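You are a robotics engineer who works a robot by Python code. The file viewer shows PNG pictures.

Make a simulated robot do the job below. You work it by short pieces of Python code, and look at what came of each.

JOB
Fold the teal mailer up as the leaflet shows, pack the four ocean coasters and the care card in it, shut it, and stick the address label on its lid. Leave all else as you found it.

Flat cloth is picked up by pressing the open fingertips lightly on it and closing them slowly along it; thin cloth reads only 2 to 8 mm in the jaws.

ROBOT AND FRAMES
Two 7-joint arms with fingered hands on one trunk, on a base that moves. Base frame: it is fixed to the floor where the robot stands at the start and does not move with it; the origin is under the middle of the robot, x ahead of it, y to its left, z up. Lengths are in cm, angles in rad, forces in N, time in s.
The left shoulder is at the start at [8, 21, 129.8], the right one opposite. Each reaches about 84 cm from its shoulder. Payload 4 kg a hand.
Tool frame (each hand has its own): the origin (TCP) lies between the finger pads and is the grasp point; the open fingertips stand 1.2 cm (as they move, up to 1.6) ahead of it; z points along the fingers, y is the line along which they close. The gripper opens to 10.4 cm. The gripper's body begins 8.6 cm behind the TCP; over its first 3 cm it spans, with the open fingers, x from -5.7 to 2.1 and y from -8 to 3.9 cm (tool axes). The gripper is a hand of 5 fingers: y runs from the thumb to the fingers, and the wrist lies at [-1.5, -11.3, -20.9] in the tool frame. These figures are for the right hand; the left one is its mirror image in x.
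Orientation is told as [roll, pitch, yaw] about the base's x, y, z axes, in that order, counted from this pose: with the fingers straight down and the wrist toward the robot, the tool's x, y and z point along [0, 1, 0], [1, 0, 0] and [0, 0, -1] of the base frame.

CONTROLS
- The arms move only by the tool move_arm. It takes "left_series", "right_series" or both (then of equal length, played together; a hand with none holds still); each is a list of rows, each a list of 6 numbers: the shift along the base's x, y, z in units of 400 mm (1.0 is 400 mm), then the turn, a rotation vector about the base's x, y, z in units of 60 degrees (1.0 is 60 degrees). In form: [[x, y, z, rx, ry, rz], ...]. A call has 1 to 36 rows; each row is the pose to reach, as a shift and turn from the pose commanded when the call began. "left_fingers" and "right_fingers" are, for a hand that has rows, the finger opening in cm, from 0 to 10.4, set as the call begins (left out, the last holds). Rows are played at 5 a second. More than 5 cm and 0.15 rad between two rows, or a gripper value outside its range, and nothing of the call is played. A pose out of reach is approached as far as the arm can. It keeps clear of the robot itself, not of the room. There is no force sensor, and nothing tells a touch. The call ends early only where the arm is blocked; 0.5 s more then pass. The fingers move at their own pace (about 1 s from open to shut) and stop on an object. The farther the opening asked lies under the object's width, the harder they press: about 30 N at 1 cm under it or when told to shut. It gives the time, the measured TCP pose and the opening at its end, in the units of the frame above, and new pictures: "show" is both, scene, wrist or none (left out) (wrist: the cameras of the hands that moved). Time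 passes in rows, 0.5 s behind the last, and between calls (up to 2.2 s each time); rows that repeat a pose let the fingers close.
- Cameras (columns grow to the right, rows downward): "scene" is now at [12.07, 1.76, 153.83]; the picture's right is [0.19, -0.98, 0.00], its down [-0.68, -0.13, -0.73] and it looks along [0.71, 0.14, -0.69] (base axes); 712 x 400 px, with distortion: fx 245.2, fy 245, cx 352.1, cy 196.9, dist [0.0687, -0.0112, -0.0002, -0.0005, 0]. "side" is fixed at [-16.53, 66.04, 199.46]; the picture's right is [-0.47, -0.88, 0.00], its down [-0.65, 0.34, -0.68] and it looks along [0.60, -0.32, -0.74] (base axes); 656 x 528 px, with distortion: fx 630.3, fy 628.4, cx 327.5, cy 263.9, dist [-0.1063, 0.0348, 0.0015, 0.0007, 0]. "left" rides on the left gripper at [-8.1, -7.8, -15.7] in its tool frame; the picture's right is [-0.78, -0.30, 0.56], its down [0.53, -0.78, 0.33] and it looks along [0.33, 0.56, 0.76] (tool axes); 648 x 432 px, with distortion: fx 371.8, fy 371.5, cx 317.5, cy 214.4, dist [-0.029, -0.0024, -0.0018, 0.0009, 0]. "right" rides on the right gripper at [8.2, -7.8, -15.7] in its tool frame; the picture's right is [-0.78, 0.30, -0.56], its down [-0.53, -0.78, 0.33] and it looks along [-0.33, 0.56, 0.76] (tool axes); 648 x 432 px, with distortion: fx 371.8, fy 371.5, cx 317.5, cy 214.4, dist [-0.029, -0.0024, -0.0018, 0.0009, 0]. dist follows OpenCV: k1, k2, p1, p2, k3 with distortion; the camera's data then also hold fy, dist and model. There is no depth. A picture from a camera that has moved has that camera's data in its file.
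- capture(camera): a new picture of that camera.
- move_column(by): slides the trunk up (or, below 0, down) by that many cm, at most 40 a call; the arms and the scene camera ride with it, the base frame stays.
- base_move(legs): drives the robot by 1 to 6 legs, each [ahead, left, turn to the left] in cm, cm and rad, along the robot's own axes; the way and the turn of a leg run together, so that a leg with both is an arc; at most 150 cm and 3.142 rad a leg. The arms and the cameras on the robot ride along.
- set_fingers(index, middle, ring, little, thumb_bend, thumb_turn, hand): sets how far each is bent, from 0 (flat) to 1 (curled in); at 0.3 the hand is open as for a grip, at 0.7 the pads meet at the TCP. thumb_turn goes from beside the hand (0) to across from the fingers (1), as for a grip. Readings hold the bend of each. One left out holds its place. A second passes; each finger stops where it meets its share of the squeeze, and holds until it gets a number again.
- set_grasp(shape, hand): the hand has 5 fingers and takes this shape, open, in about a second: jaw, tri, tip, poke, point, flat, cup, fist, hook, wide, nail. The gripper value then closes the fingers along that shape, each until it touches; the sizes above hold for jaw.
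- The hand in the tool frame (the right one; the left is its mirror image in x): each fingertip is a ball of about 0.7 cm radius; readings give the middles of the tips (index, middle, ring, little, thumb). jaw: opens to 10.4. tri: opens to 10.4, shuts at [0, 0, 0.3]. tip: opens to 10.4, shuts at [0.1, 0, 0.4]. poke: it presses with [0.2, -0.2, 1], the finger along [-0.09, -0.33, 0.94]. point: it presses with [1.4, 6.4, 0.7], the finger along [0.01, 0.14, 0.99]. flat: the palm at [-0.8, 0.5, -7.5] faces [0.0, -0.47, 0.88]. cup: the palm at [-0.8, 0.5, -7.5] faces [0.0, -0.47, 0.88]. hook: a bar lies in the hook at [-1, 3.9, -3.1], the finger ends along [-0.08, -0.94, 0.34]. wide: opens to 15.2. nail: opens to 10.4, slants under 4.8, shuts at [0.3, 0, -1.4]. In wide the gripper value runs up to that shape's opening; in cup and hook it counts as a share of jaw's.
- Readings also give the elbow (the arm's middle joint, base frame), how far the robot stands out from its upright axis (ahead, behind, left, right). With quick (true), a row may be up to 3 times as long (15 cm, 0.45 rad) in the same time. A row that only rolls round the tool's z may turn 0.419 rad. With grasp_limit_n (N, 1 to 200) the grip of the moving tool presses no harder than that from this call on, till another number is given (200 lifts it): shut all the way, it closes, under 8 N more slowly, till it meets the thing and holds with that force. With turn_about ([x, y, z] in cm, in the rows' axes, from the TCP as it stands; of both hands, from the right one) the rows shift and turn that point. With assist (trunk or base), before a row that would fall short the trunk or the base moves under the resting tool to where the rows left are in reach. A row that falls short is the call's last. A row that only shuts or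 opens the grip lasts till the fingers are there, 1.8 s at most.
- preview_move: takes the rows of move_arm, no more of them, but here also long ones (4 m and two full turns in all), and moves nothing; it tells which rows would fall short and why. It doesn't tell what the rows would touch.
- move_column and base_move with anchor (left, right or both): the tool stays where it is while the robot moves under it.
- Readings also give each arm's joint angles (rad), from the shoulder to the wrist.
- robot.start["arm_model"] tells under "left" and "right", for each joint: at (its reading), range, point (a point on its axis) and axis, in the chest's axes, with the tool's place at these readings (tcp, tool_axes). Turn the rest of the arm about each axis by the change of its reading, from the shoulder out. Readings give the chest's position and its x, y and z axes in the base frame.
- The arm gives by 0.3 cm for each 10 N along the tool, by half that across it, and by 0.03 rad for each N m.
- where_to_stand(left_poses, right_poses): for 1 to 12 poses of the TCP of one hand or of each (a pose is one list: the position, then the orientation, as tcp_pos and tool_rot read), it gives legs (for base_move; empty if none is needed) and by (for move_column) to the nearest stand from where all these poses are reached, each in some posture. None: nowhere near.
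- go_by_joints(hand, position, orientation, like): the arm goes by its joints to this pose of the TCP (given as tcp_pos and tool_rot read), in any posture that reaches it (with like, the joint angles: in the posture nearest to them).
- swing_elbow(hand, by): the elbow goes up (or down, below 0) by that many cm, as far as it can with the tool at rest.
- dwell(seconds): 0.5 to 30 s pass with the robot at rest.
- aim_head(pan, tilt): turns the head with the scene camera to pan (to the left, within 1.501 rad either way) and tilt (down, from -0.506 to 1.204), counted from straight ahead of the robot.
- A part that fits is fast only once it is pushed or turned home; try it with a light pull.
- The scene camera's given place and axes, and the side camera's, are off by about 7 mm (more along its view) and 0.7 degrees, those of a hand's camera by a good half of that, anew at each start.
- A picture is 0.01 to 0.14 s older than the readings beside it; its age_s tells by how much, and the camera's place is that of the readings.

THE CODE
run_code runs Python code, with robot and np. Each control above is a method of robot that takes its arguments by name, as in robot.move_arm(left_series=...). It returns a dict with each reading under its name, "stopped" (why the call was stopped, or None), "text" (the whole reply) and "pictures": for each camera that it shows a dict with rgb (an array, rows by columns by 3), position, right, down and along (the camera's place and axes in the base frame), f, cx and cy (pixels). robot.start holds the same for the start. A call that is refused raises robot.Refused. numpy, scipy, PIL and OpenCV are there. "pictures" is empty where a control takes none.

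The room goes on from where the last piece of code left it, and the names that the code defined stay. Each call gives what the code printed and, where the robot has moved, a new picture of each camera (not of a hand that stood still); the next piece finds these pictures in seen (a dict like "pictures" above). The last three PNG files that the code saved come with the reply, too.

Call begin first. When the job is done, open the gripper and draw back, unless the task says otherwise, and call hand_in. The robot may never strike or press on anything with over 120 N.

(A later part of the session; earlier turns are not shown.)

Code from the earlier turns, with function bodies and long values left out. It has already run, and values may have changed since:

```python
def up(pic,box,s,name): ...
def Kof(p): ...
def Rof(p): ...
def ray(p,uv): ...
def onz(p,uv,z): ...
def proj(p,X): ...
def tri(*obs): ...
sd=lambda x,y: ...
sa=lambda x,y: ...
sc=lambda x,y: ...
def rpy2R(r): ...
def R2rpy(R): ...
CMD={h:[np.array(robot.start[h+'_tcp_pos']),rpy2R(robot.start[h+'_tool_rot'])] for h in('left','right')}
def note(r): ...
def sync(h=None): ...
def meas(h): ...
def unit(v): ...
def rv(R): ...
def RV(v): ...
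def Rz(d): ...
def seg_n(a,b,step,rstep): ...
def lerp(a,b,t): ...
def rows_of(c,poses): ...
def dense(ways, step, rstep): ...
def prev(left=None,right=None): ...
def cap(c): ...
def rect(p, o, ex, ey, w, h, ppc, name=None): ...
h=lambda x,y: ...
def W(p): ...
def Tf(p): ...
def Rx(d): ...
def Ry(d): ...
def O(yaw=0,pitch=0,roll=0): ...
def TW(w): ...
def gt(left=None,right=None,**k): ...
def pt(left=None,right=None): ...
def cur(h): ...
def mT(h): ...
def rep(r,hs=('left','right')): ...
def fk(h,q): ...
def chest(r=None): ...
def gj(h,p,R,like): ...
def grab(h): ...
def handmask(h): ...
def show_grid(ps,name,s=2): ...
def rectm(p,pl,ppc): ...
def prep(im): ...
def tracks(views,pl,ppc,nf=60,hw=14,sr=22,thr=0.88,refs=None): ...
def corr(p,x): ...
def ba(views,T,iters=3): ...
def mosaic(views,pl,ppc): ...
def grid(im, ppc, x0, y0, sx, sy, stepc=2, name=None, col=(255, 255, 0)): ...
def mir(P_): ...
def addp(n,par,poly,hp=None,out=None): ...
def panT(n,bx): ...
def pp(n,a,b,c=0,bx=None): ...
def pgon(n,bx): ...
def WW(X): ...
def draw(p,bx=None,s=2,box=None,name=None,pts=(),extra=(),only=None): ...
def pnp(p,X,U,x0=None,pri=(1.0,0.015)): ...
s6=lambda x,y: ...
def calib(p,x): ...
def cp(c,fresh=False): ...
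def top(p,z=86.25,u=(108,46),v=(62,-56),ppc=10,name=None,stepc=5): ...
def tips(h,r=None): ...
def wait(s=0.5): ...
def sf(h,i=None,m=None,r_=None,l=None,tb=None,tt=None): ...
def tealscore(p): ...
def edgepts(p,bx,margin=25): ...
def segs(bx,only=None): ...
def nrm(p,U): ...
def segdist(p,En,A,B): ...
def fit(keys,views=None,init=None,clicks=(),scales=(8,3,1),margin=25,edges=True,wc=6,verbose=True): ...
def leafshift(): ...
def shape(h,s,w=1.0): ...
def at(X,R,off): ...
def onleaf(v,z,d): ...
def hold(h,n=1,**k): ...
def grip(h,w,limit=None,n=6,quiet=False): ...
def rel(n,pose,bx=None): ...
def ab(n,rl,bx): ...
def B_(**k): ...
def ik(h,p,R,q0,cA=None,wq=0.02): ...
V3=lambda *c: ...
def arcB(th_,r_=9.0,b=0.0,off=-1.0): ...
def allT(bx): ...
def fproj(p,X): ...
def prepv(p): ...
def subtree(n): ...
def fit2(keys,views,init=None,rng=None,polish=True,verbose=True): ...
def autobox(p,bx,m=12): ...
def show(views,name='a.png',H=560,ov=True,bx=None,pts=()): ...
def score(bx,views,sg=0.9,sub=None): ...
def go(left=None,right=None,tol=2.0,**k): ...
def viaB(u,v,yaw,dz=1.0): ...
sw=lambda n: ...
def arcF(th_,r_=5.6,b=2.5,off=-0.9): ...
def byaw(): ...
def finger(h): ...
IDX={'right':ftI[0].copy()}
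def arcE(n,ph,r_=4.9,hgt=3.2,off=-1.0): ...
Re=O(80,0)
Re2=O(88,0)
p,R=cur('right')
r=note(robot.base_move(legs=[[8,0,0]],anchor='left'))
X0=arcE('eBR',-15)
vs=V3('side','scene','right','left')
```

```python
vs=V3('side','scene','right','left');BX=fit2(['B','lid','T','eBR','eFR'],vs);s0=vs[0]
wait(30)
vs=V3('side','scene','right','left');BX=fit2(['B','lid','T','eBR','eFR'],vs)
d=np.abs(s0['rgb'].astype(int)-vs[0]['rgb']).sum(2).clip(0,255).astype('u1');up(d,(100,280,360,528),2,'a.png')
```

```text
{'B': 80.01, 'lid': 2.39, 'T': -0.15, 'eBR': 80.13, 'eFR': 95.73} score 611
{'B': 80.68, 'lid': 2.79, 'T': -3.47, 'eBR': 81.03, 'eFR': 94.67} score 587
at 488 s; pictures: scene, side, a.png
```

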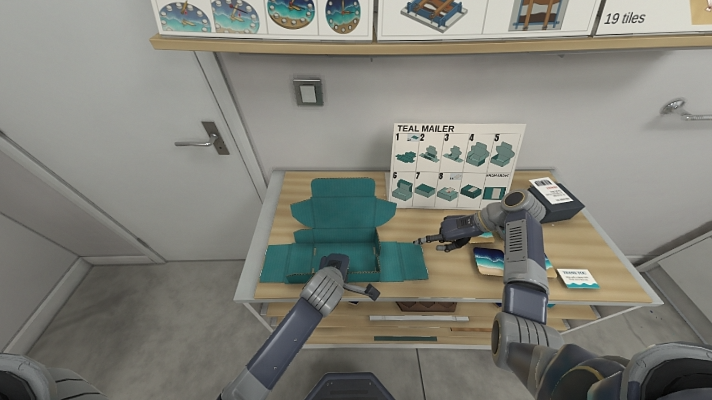

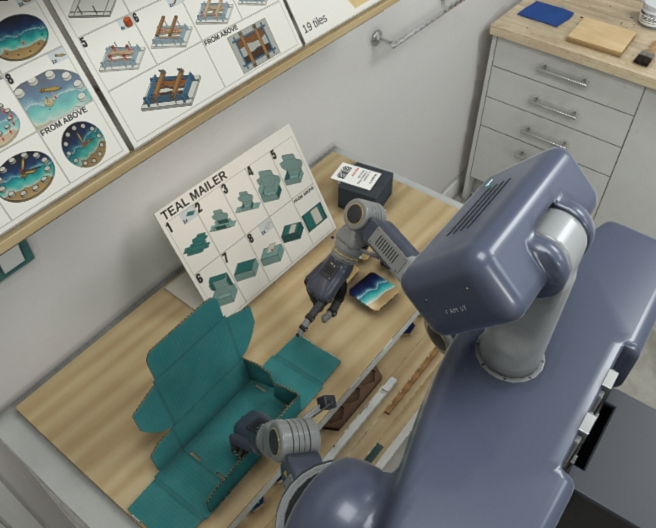

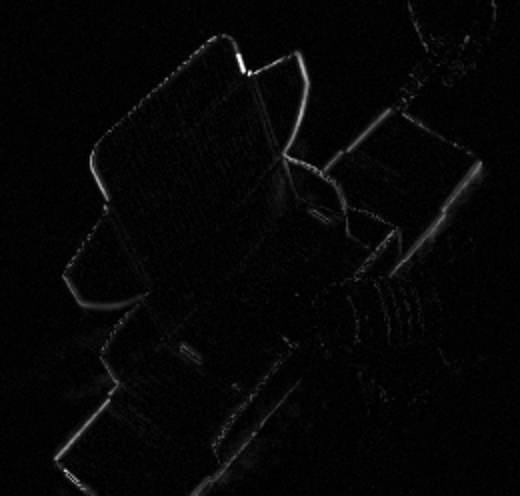

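```python
vs=V3('side','scene','right','left');BX=fit2(['u','v','yaw','B','lid','T'],vs)
def arcBk(th_,b=8.6,r_=5.2,off=-1.0): return pp('B',-6.7-r_,b,off,B_(B=th_))
gt(right=[at(arcBk(65)+[0,-9,0],Re2,IDX['right']),at(arcBk(68),Re2,IDX['right'])],step=1.5,quiet=True)
gt(right=[at(arcBk(t_),Re2,IDX['right']) for t_ in (76,82,88,94,98)],step=.5);wait(1)
vs=V3('side','scene','right','left');BX=fit2(['u','v','yaw','pitch','B','lid','T'],vs,init=dict(B=92),rng=dict(B=(80,100)))
gt(right=[at(arcBk(t_),Re2,IDX['right']) for t_ in (90,84,78,70)],step=.4,quiet=True);wait(1)
vs=V3('side','scene','right','left');BX=fit2(['u','v','yaw','B','lid','T'],vs,init=dict(B=86,pitch=0),rng=dict(B=(76,100)));show(vs[:2])
```

```text
{'u': 63.95, 'v': 27.99, 'yaw': -179.71, 'B': 80.06, 'lid': 2.51, 'T': 0.1} score 615
  right tcpT [71.78  9.46 89.22] err [-0.05 -0.26 -0.04] rerr° [-0.1 -0.2 -0.1] w 5.27 q [ 0.31  0.71 -0.33  0.84  0.85 -1.55 -1.63] elbT [ 43.  -0. 110.]
{'u': 63.86, 'v': 27.88, 'yaw': -181.55, 'pitch': 0.26, 'B': 89.27, 'lid': 3.9, 'T': -0.4} score 603
{'u': 63.94, 'v': 27.81, 'yaw': -181.62, 'B': 87.59, 'lid': 2.36, 'T': -1.05} score 592
side box (112, 292, 355, 528) scale 2.37 x0 0
scene box (247, 175, 439, 295) scale 4.17 x0 581
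at 497 s; pictures: scene, right, side, a.png
```

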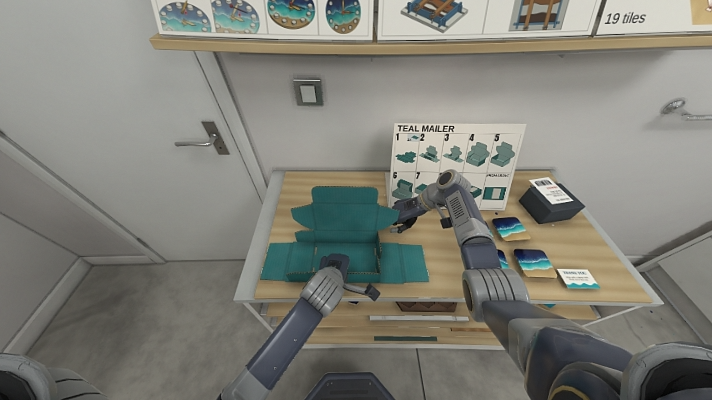

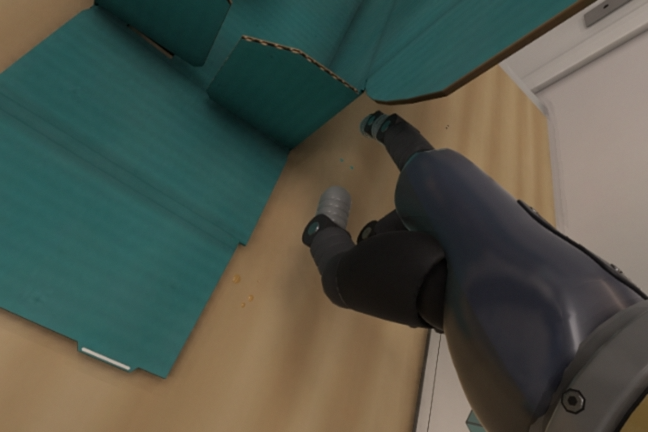

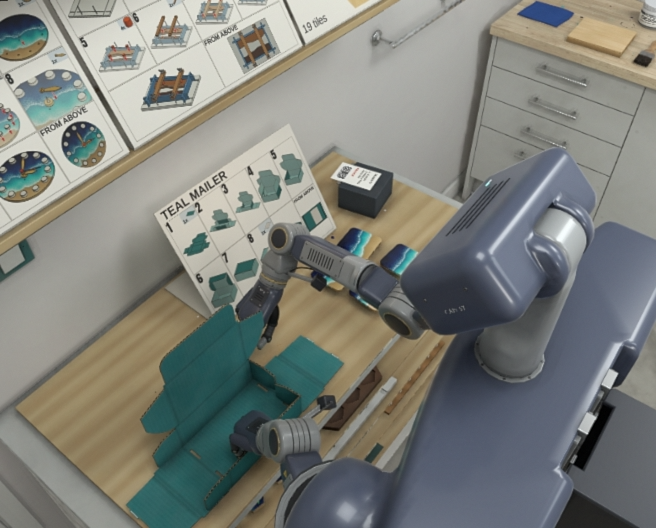

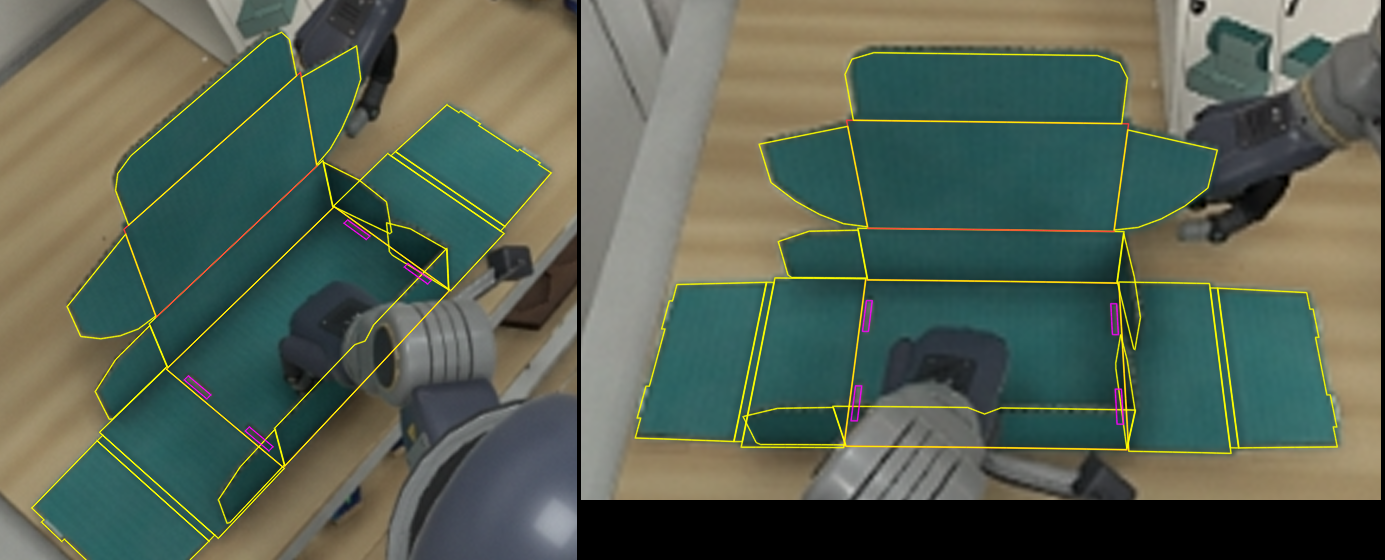

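```python
gt(right=[at(arcBk(70)+[0,-9,0],Re2,IDX['right']),at(pp('base',-3,16,3),Re2,IDX['right'])],step=1.5,quiet=True)
gt(right=[at(arcE('eBR',t_,hgt=2.2),Re2,IDX['right']) for t_ in range(70,143,9)],step=1.0);wait(1)
vs=V3('side','scene','right','left');BX=fit2(['u','v','yaw','B','eBR'],vs,init=dict(eBR=135),rng=dict(eBR=(110,150)))
gt(right=[at(arcE('eBR',t_,hgt=2.2),Re2,IDX['right']) for t_ in (130,120,110,100,90,75)]+[at(pp('base',0,22,7),Re,IDX['right'])],step=0.8,quiet=True)
vs=V3('side','scene','right','left');BX=fit2(['u','v','yaw','B','eBR','eFR'],vs,init=dict(eBR=90),rng=dict(eBR=(60,120),B=(76,94)));show(vs[:2])
```

```text
right tcpT [67.56 11.15 86.44] err [-0.05 -0.12  0.11] rerr° [-0.1 -0.2  0. ] w 5.25 q [ 0.35  0.54 -0.38  1.    0.84 -1.52 -1.61] elbT [ 38.   1. 107.]
{'u': 64.11, 'v': 28.31, 'yaw': -176.87, 'B': 80.31, 'eBR': 132.0} score 588
{'u': 64.03, 'v': 28.13, 'yaw': -178.72, 'B': 75.67, 'eBR': 90.5, 'eFR': 95.4} score 614
side box (113, 282, 350, 528) scale 2.28 x0 0
scene box (246, 161, 438, 296) scale 4.15 x0 543
at 510 s; pictures: scene, right, side, a.png
```

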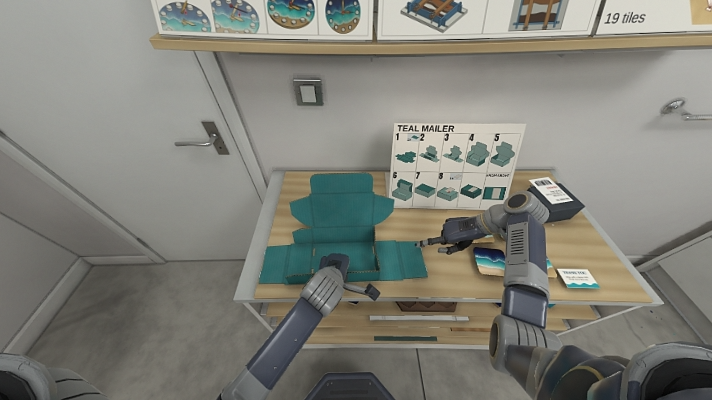

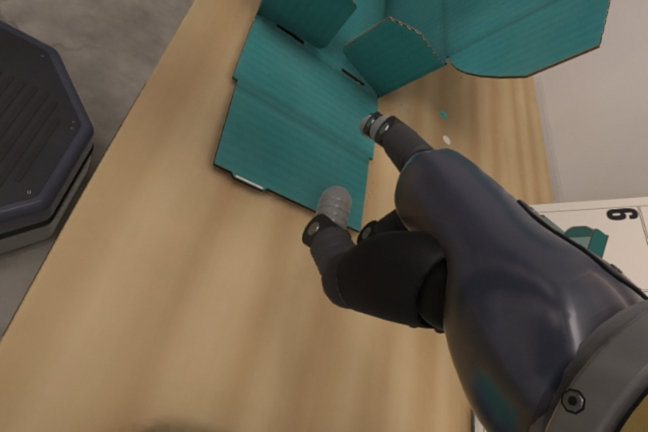

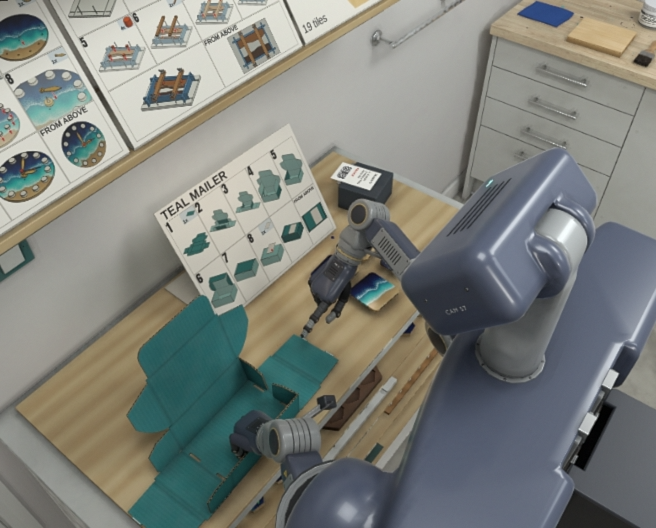

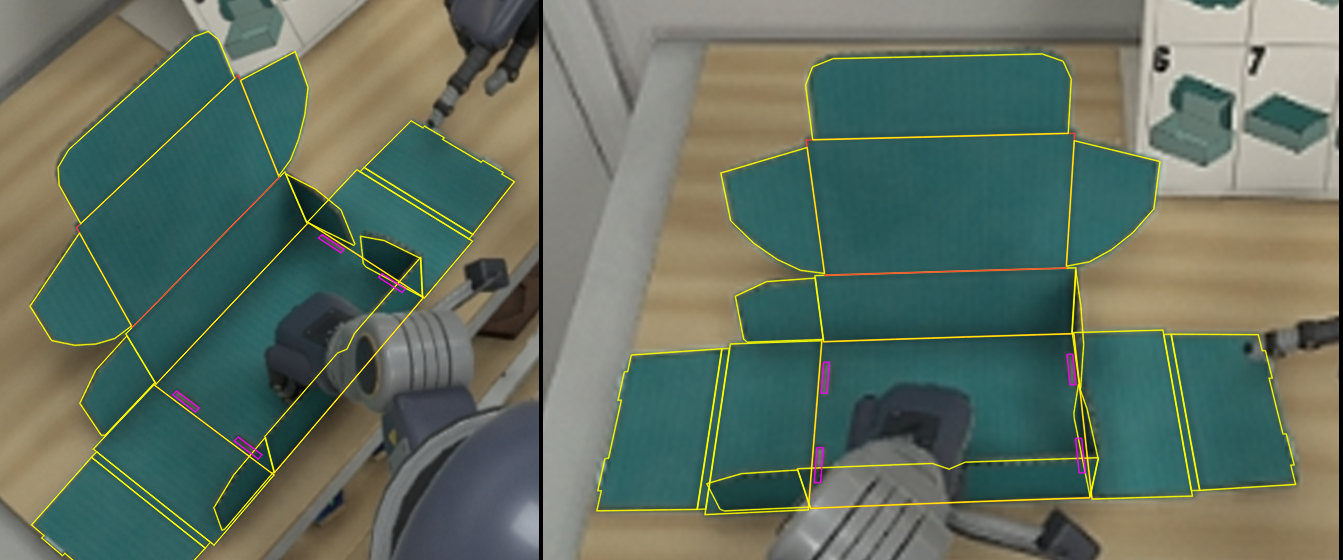

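```python
grip('left',4,n=4,quiet=True)
p,R=cur('left');gt(left=[(p+[0,0,9],None),([58,56,100],O(-60))],step=2,quiet=True)
p,R=cur('right');gt(right=[(p+[-4,0,10],O(40))],quiet=True)
shape('right','jaw',0.5);ftI=finger('left');IDX['left']=ftI[0].copy()
vs=V3('side','scene','right','left');BX=fit2(['u','v','yaw','F','B'],vs)
def pinchF(h,b=None,hz=1.45,lim=25):
    G=pp('base',6.8+(90-BX['F'])*0.025,(1.0 if h=='right' else -1.0) if b is None else b,hz);k='lf' if h=='left' else 'rf'
    gt(**{h:[(G+[-1,0,12],O(byaw()))]},quiet=True,**{k:4.0});gt(**{h:[(G+[-.3,0,8],None),(G,None)]},step=1.3,quiet=True);grip(h,0,lim)
pinchF('right')
vs=V3('side','scene','right','left');BX=fit2(['u','v','yaw','F','B'],vs,rng=dict(yaw=(BX['yaw']-10,BX['yaw']+10)));show(vs[:2])
```

```text
[0.0, 1.0, 1.0, 1.0, 0.99, 0.87] [[-1.22, 9.83, -2.56], [0.99, -0.72, -5.75], [2.47, -0.95, -6.35], [3.77, -1.01, -6.78], [-1.83, 3.15, -2.71]]
{'u': 63.91, 'v': 27.79, 'yaw': -180.96, 'F': 89.91, 'B': 76.66} score 661
  right tcpT [57.12 27.   87.68] err [ 0.03  0.1  -0.12] rerr° [0.  0.1 0.2] w 0.02 q [ 0.01  0.01 -0.79  1.67 -0.46 -1.22  0.84] elbT [ 24.   5. 104.]
{'u': 63.71, 'v': 27.49, 'yaw': -183.46, 'F': 90.06, 'B': 76.92} score 593
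side box (112, 280, 359, 528) scale 2.26 x0 0
scene box (248, 162, 441, 297) scale 4.15 x0 562
at 533 s; pictures: scene, right, left, side, a.png
```

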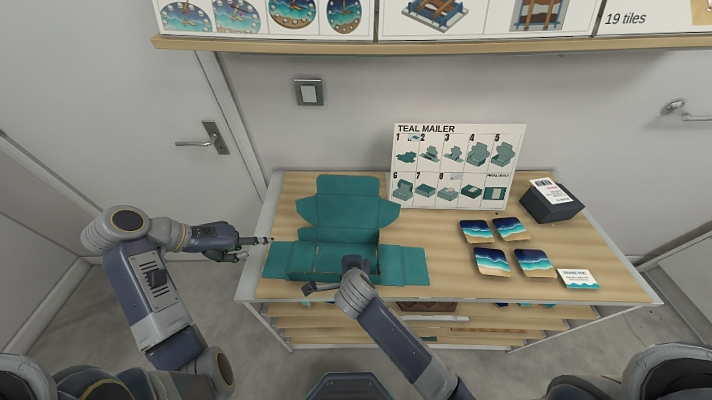

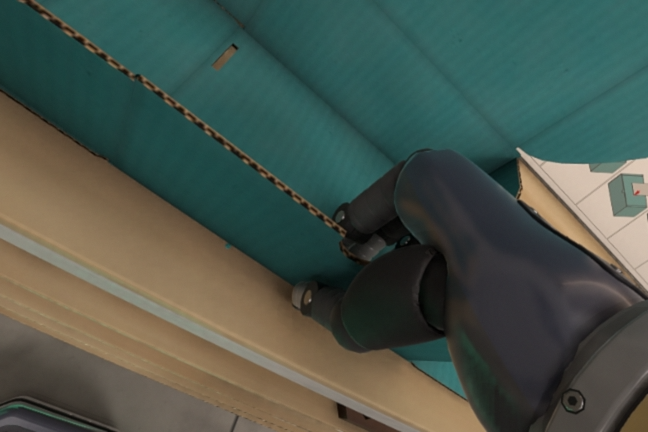

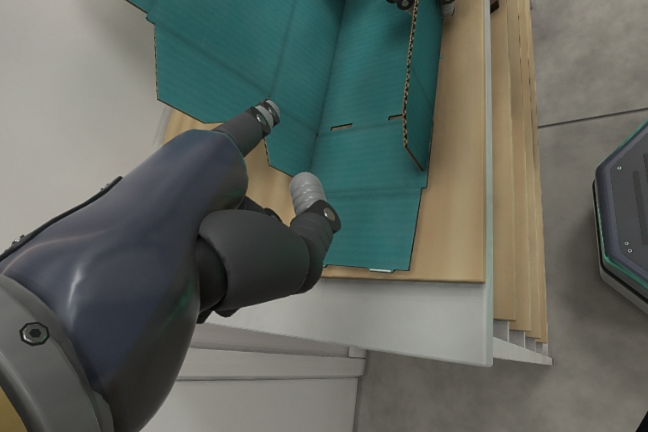

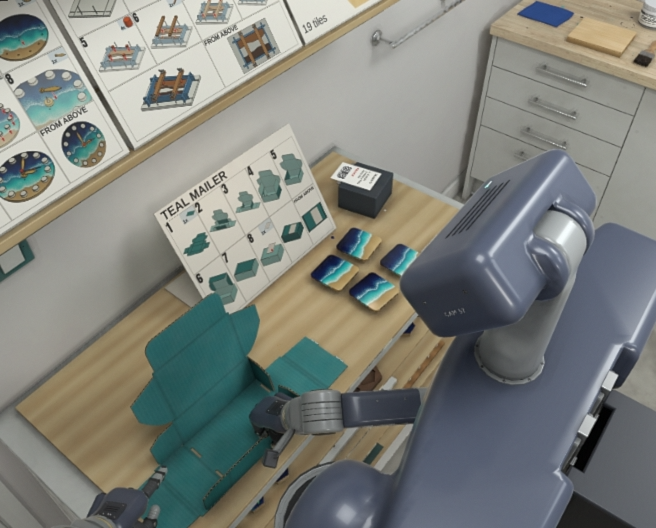

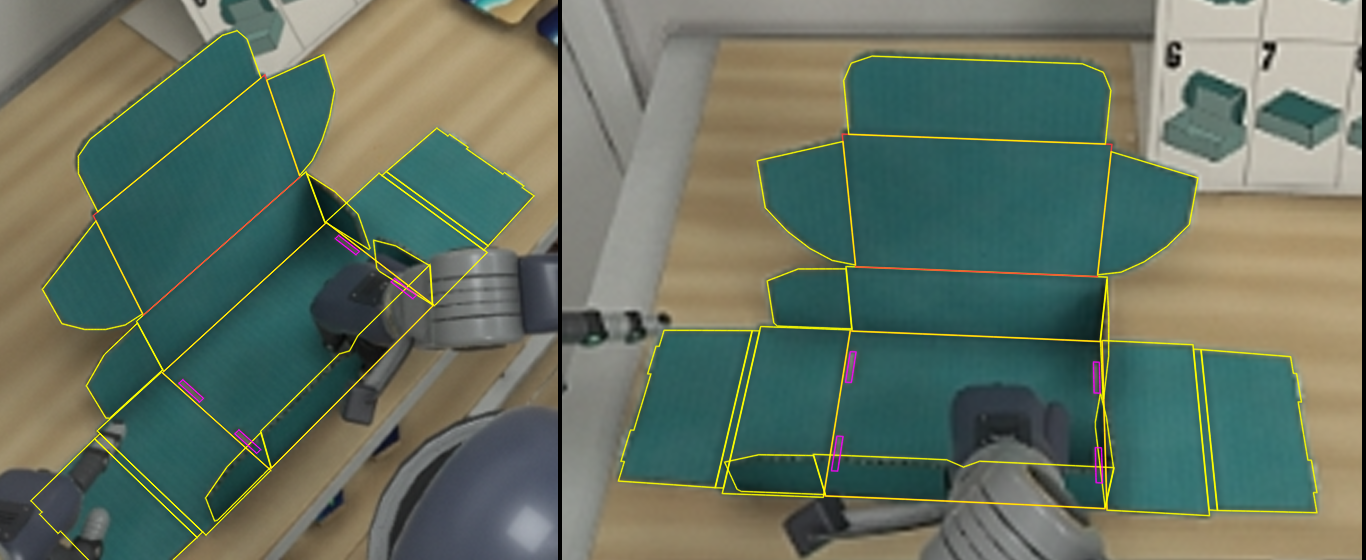

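```python
ReL=O(-83,0);ReL2=O(-90,0);I=IDX['left']
X0=arcE('eFL',-15)
gt(left=[at(X0+[-1,5,5],ReL,I),at(X0,ReL,I)],step=2,quiet=True)
gt(left=[at(arcE('eFL',t_),ReL,I) for t_ in range(-4,132,9)],step=1.0);wait(1)
gt(left=[at(arcE('eFL',t_),ReL,I) for t_ in (120,105,90,75)]+[at(pp('base',1,-20,5),ReL,I)],step=1.2,quiet=True)
vs=V3('side','scene','right','left');BX=fit2(['u','v','yaw','B','eFL'],vs,init=dict(eFL=90),rng=dict(eFL=(60,120)))
X0=arcE('eBL',-15)
gt(left=[at(pp('base',-9.5,-20,4.5),ReL2,I),at(X0,ReL2,I)],step=1.5)
BX['B']=84
gt(left=[at(arcE('eBL',t_,hgt=2.5),ReL2,I) for t_ in range(-4,141,9)],step=1.0);wait(1)
gt(left=[at(arcE('eBL',t_,hgt=2.5),ReL2,I) for t_ in (130,120,110,100,90,75)]+[at(pp('base',0,-21,6),ReL,I)],step=0.9,quiet=True)
vs=V3('side','scene','right','left');BX=fit2(['u','v','yaw','B','eBL','eFL'],vs,init=dict(eBL=90),rng=dict(eBL=(60,120),B=(70,94)));show(vs[:2])
```

```text
left tcpT [61.89 45.06 86.96] err [ 0.05 -0.01 -0.03] rerr° [-0.1  0.3  0.1] w 5.02 q [ 0.48  0.33 -0.34  1.3   0.75 -1.62 -1.57] elbT [ 32.  52. 105.]
{'u': 63.8, 'v': 26.52, 'yaw': -191.62, 'B': 80.15, 'eFL': 119.96} score 549
  left tcpT [76.44 54.28 88.51] err [-0.75  5.65  1.95] rerr° [-0.1  0.1  1.2] w 5.01 q [ 0.34  1.13 -0.24  0.04  0.85 -1.42 -2.05] elbT [ 51.  57. 119.]
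  left tcpT [76.44 54.28 88.51] err [-0.75  5.65  1.95] rerr° [-0.1  0.1  1.2] w 5.01 q [ 0.34  1.13 -0.24  0.04  0.85 -1.42 -2.05] elbT [ 51.  57. 119.]
Traceback (most recent call last):
  File "code69", line 9, in <module>
    gt(left=[at(pp('base',-9.5,-20,4.5),ReL2,I),at(X0,ReL2,I)],step=1.5)
    ~~^^^^^^^^^^^^^^^^^^^^^^^^^^^^^^^^^^^^^^^^^^^^^^^^^^^^^^^^^^^^^^^^^^
  File "code11", line 9, in gt
    def gt(left=None,right=None,**k): return go(left=TW(left),right=TW(right),**k)
                                             ~~^^^^^^^^^^^^^^^^^^^^^^^^^^^^^^^^^^^
  File "code50", line 9, in go
    rep(r,[h]);sync(h);raise RuntimeError('fell short '+h)
                       ^^^^^^^^^^^^^^^^^^^^^^^^^^^^^^^^^^^
RuntimeError: fell short left
at 547 s; pictures: scene, left, side
```

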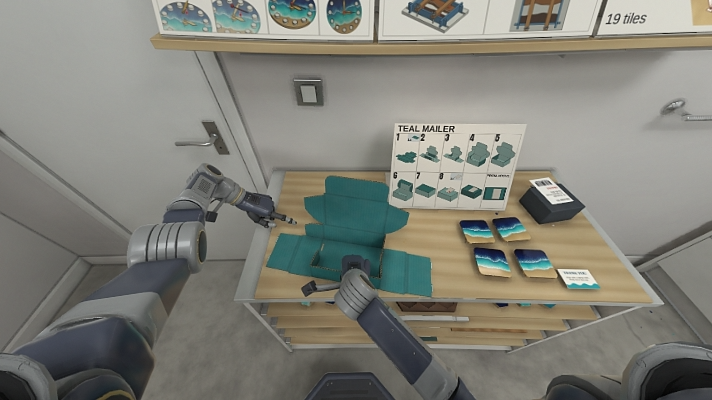

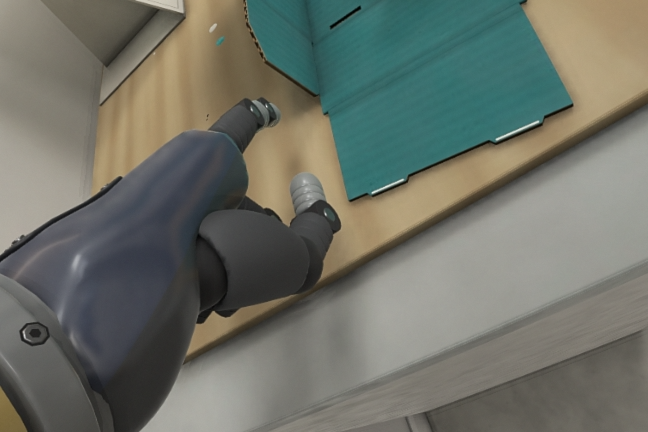

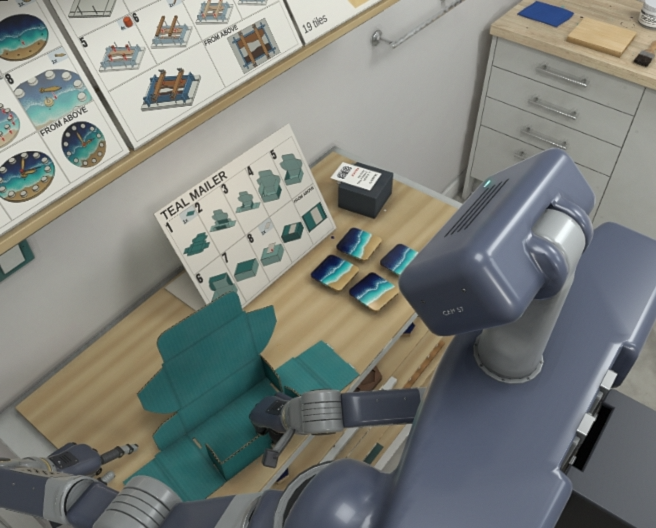

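```python
p,R=cur('left');gt(left=[(p+[-4,3,4],ReL)],quiet=True)
GR=rel('base',cur('right'))
gt(right=[viaB(63,27.5,-177,0)],step=0.7,rstep=0.04)
vs=V3('side','scene','right','left');BX=fit2(['u','v','yaw','B','eFL'],vs,init=dict(u=63,v=27.5,yaw=-178,eFL=85),rng=dict(eFL=(60,110)));show(vs[:2])
draw(vs[3],name='b.png');
```

```text
right tcpT [56.38 26.05 87.94] err [-0.04 -0.13  0.09] rerr° [-0.4 -0.2  0.1] w 0.02 q [ 0.07 -0.1  -0.69  1.74 -0.32 -1.06  0.42] elbT [ 21.   5. 104.]
{'u': 62.85, 'v': 27.61, 'yaw': -175.07, 'B': 80.63, 'eFL': 93.95} score 529
side box (125, 289, 351, 528) scale 2.34 x0 0
scene box (247, 168, 441, 305) scale 4.09 x0 534
at 549 s; pictures: scene, right, left, side, a.png, b.png
```

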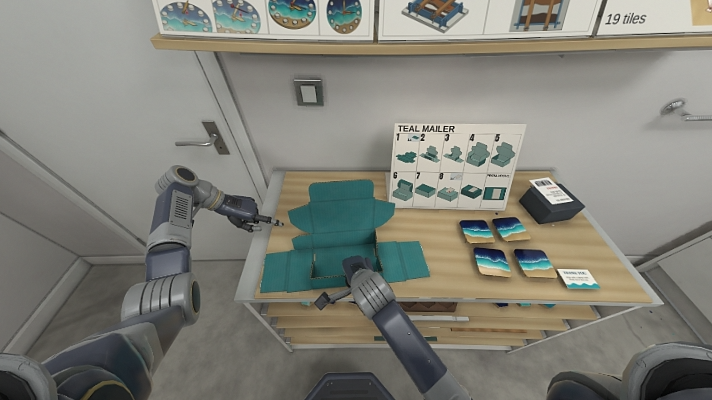

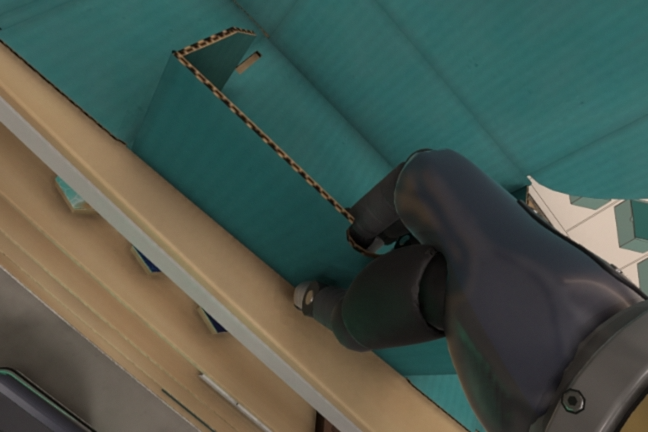

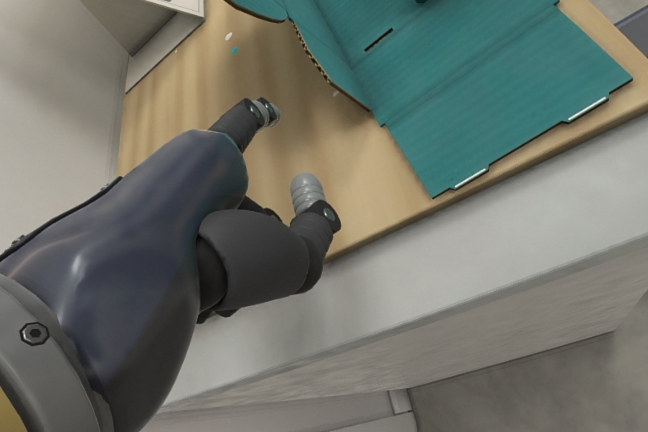

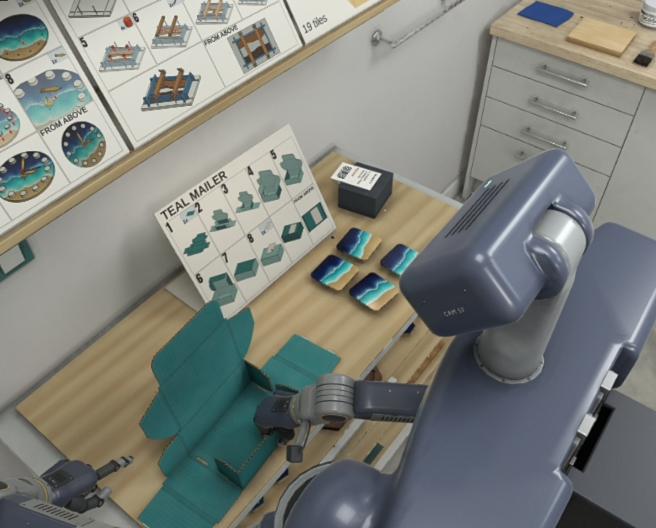

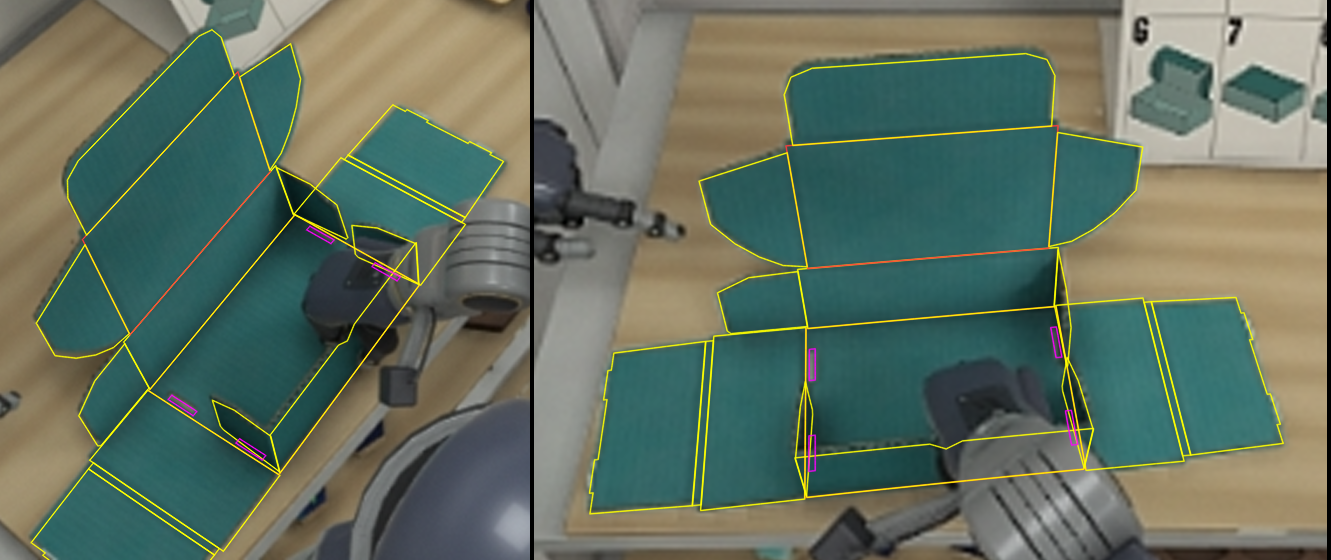

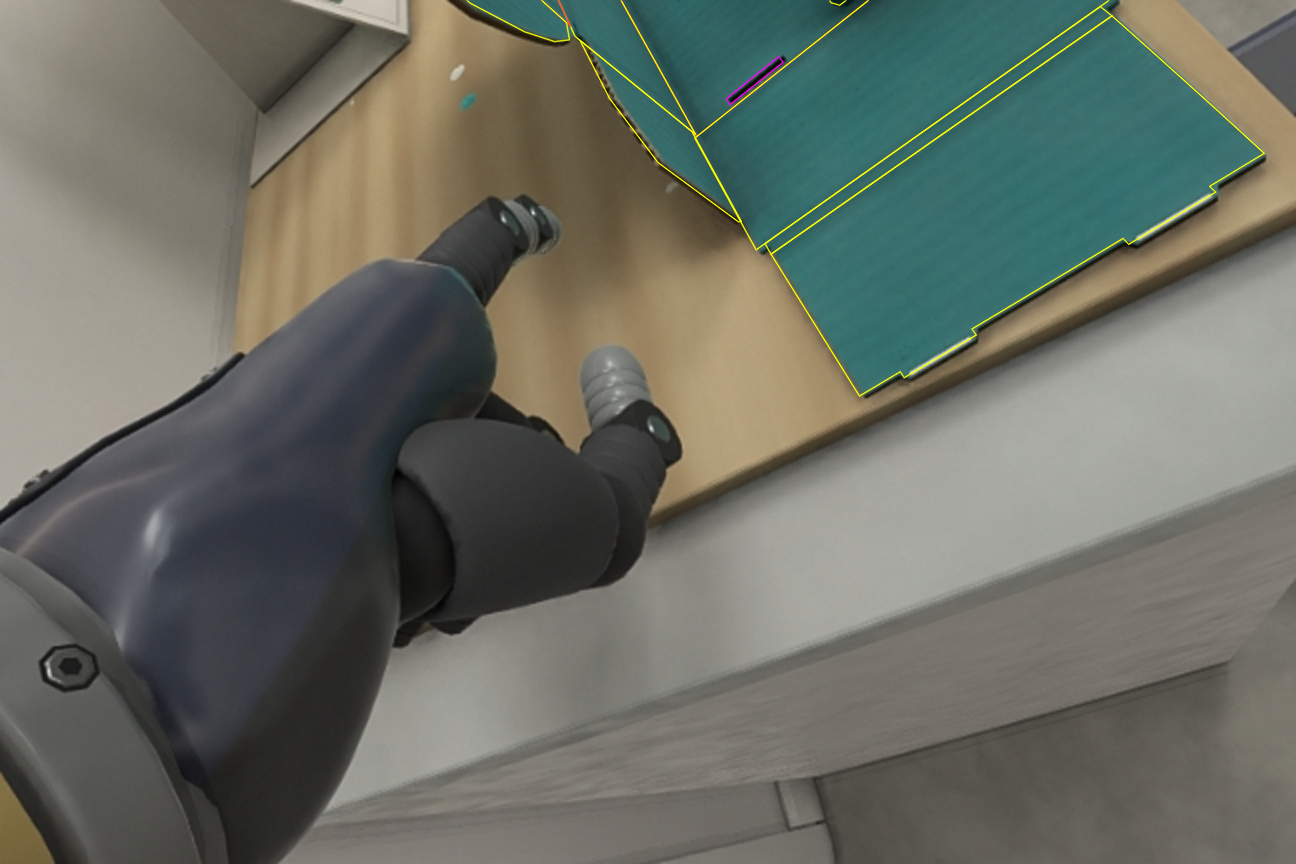

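```python
p,R=cur('right');gt(right=[(p-[0,0,0.6],None)],step=.3)
ReL2=O(-84,0);X0=arcE('eBL',-15)
gt(left=[at(pp('base',-9.5,-20,4.5),ReL2,I),at(X0,ReL2,I)],step=1.5)
BX['B']=84
gt(left=[at(arcE('eBL',t_,hgt=2.5),ReL2,I) for t_ in range(-4,141,9)],step=1.0);wait(1)
gt(left=[at(arcE('eBL',t_,hgt=2.5),ReL2,I) for t_ in (130,120,110,100,90,75)]+[at(pp('base',0,-23,7),ReL,I)],step=0.9,quiet=True)
vs=V3('side','scene','right','left');BX=fit2(['u','v','yaw','B','eBL','eFL'],vs,init=dict(eBL=90),rng=dict(eBL=(70,105),B=(70,94)));show(vs[:2])
draw(vs[3],name='b.png');
```

```text
right tcpT [56.47 26.03 87.81] err [ 0.05 -0.15  0.56] rerr° [-0.3 -0.3  0.1] w 0.02 q [ 0.07 -0.1  -0.68  1.73 -0.32 -1.05  0.42] elbT [ 21.   5. 104.]
  left tcpT [70.99 52.9  86.62] err [-0.19  0.16  0.04] rerr° [ 0.3 -0.  -0.3] w 5.01 q [ 0.44  0.73 -0.25  0.7   0.8  -1.55 -1.8 ] elbT [ 42.  56. 110.]
  left tcpT [65.37 44.72 86.57] err [-0.13  0.08 -0.12] rerr° [ 0.2 -0.  -0.3] w 5.46 q [ 0.41  0.45 -0.34  1.13  0.79 -1.56 -1.58] elbT [ 36.  53. 106.]
{'u': 62.92, 'v': 27.7, 'yaw': -175.33, 'B': 77.87, 'eBL': 97.73, 'eFL': 96.55} score 584
side box (123, 287, 350, 528) scale 2.32 x0 0
scene box (247, 165, 441, 304) scale 4.03 x0 532
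at 562 s; pictures: scene, left, side, a.png, b.png
```

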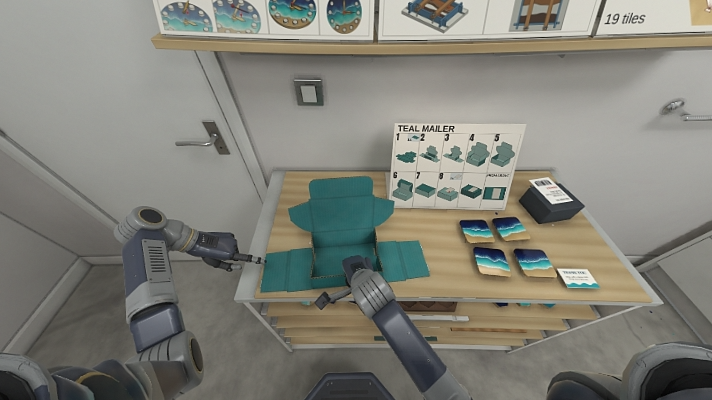

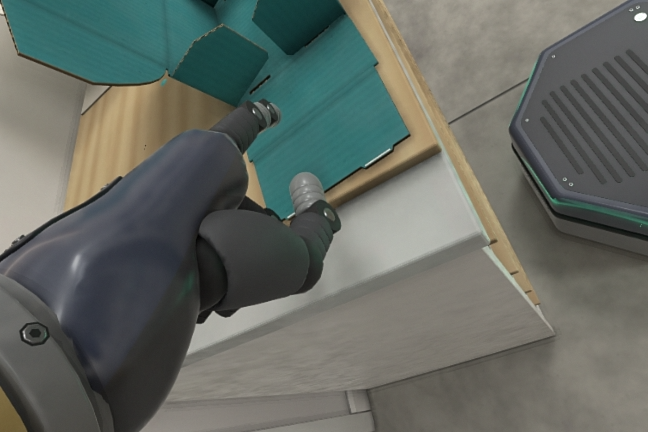

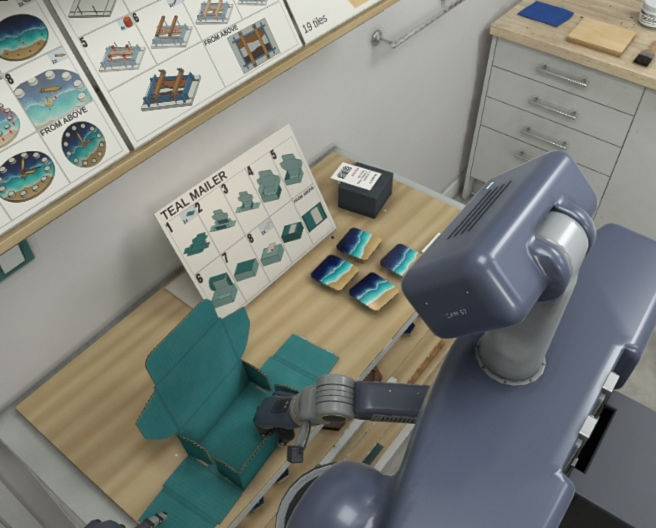

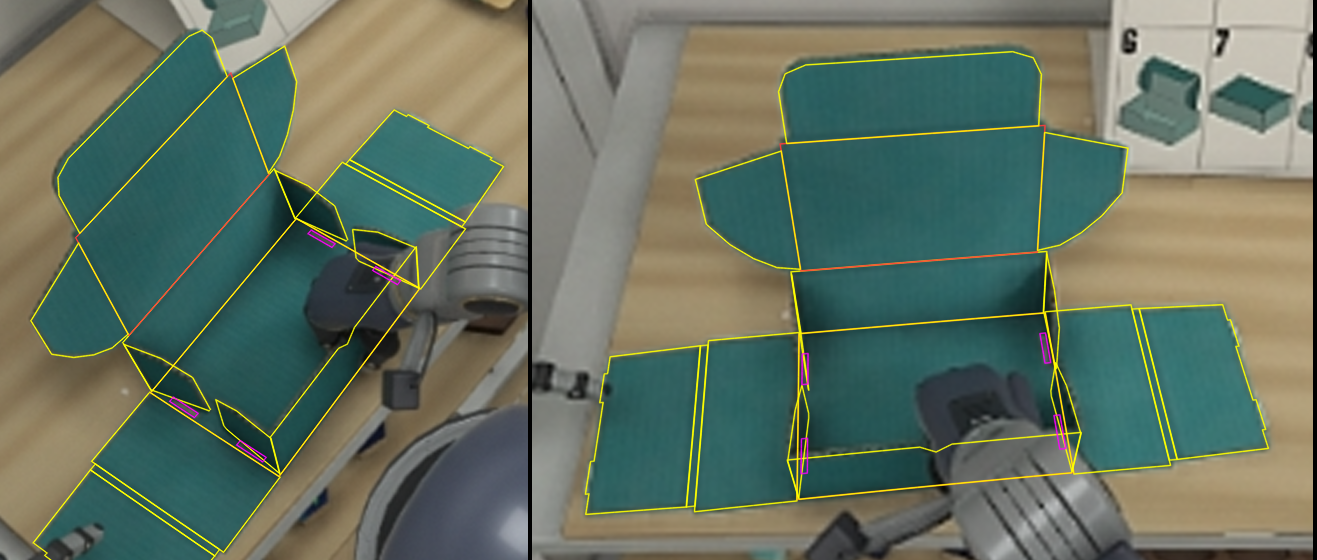

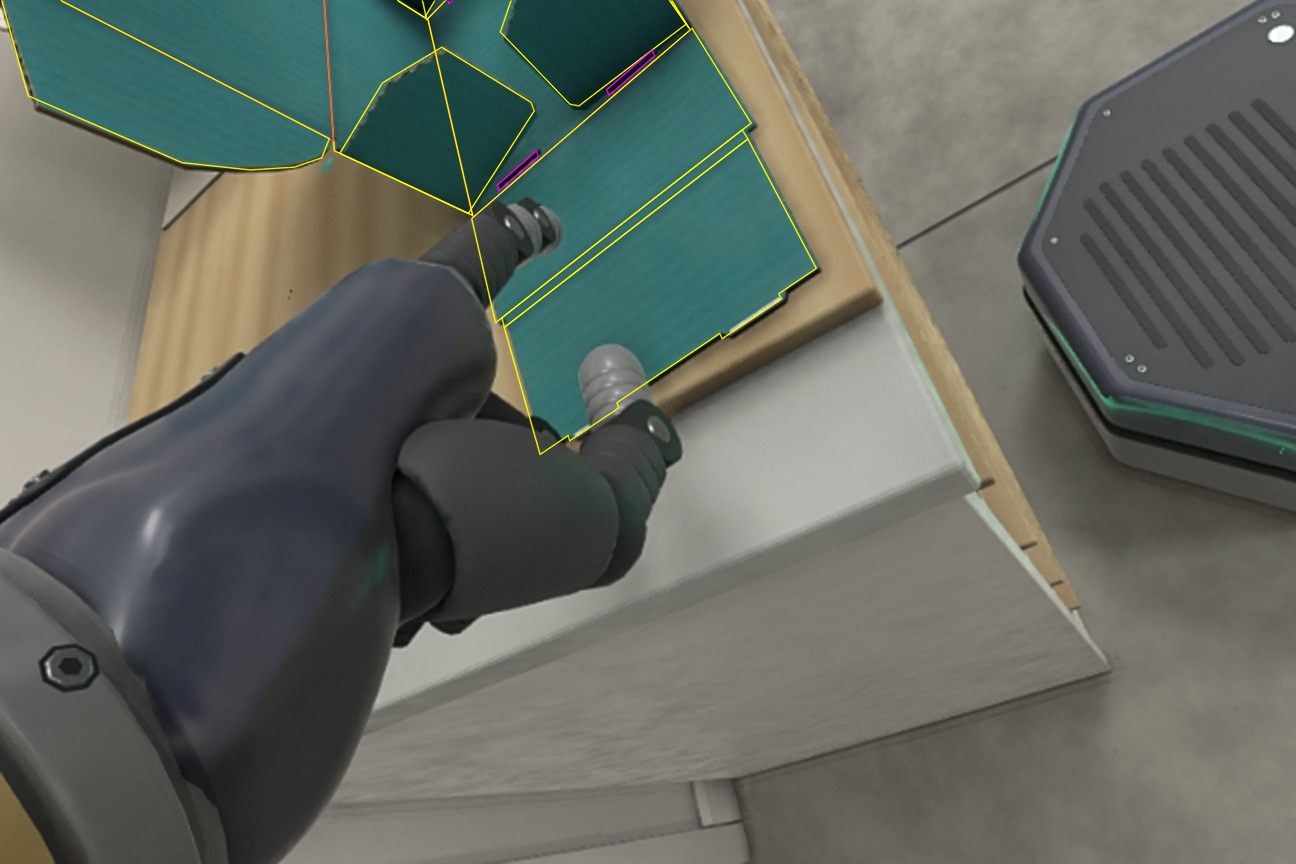

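```python
p,R=cur('right');gt(right=[(p+[0,0,0.7],None)],step=.4,quiet=True);grip('right',3.5,n=4,quiet=True)
G=pp('base',6.8,3.2,1.45);gt(right=[(G+[0,0,0.3],O(byaw()+3))],step=1,quiet=True);grip('right',0,30,quiet=True)
gt(right=[(G-[0,0,0.6],None)],step=.3)
vs=V3('side','scene','right','left');BX=fit2(['u','v','yaw','B','F'],vs)
gt(left=[at(arcBk(62,-8.6)+[0,10,0],ReL2,I),at(arcBk(66,-8.6),ReL2,I)],step=1.5,quiet=True)
gt(left=[at(arcBk(t_,-8.6),ReL2,I) for t_ in (74,80,86,92,95)],step=.5);wait(0.5)
gt(left=[at(arcBk(t_,-8.6),ReL2,I) for t_ in (90,84,78,72)],step=.4,quiet=True)
gt(left=[at(arcBk(72,-8.6)+[0,12,0],ReL2,I),at(pp('base',2,-32,9),ReL2,I)],step=2,quiet=True)
ftL=shape('left','flat');ML=np.array([1.0,10.65,-1.93])
vs=V3('side','scene','right','left');BX=fit2(['u','v','yaw','B','lid','F'],vs,init=dict(B=86),rng=dict(B=(76,96)));show(vs[:2])
```

```text
right tcpT [56.44 23.9  87.95] err [ 0.03 -0.06  0.75] rerr° [-0.1 -0.3  0.5] w 0.02 q [ 0.09 -0.13 -0.66  1.76 -0.36 -1.06  0.47] elbT [ 20.   5. 105.]
{'u': 63.11, 'v': 27.3, 'yaw': -178.78, 'B': 78.92, 'F': 92.05} score 568
  left tcpT [70.32 46.12 88.95] err [-0.04  0.17 -0.11] rerr° [ 0.  -0.2 -0.2] w 4.78 q [ 0.34  0.63 -0.24  0.94  0.79 -1.57 -1.61] elbT [ 41.  53. 108.]
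{'u': 63.14, 'v': 27.42, 'yaw': -179.02, 'B': 88.5, 'lid': 2.3, 'F': 92.89} score 550
side box (120, 294, 356, 528) scale 2.39 x0 0
scene box (248, 177, 442, 298) scale 4.12 x0 568
at 584 s; pictures: scene, right, left, side, a.png
```

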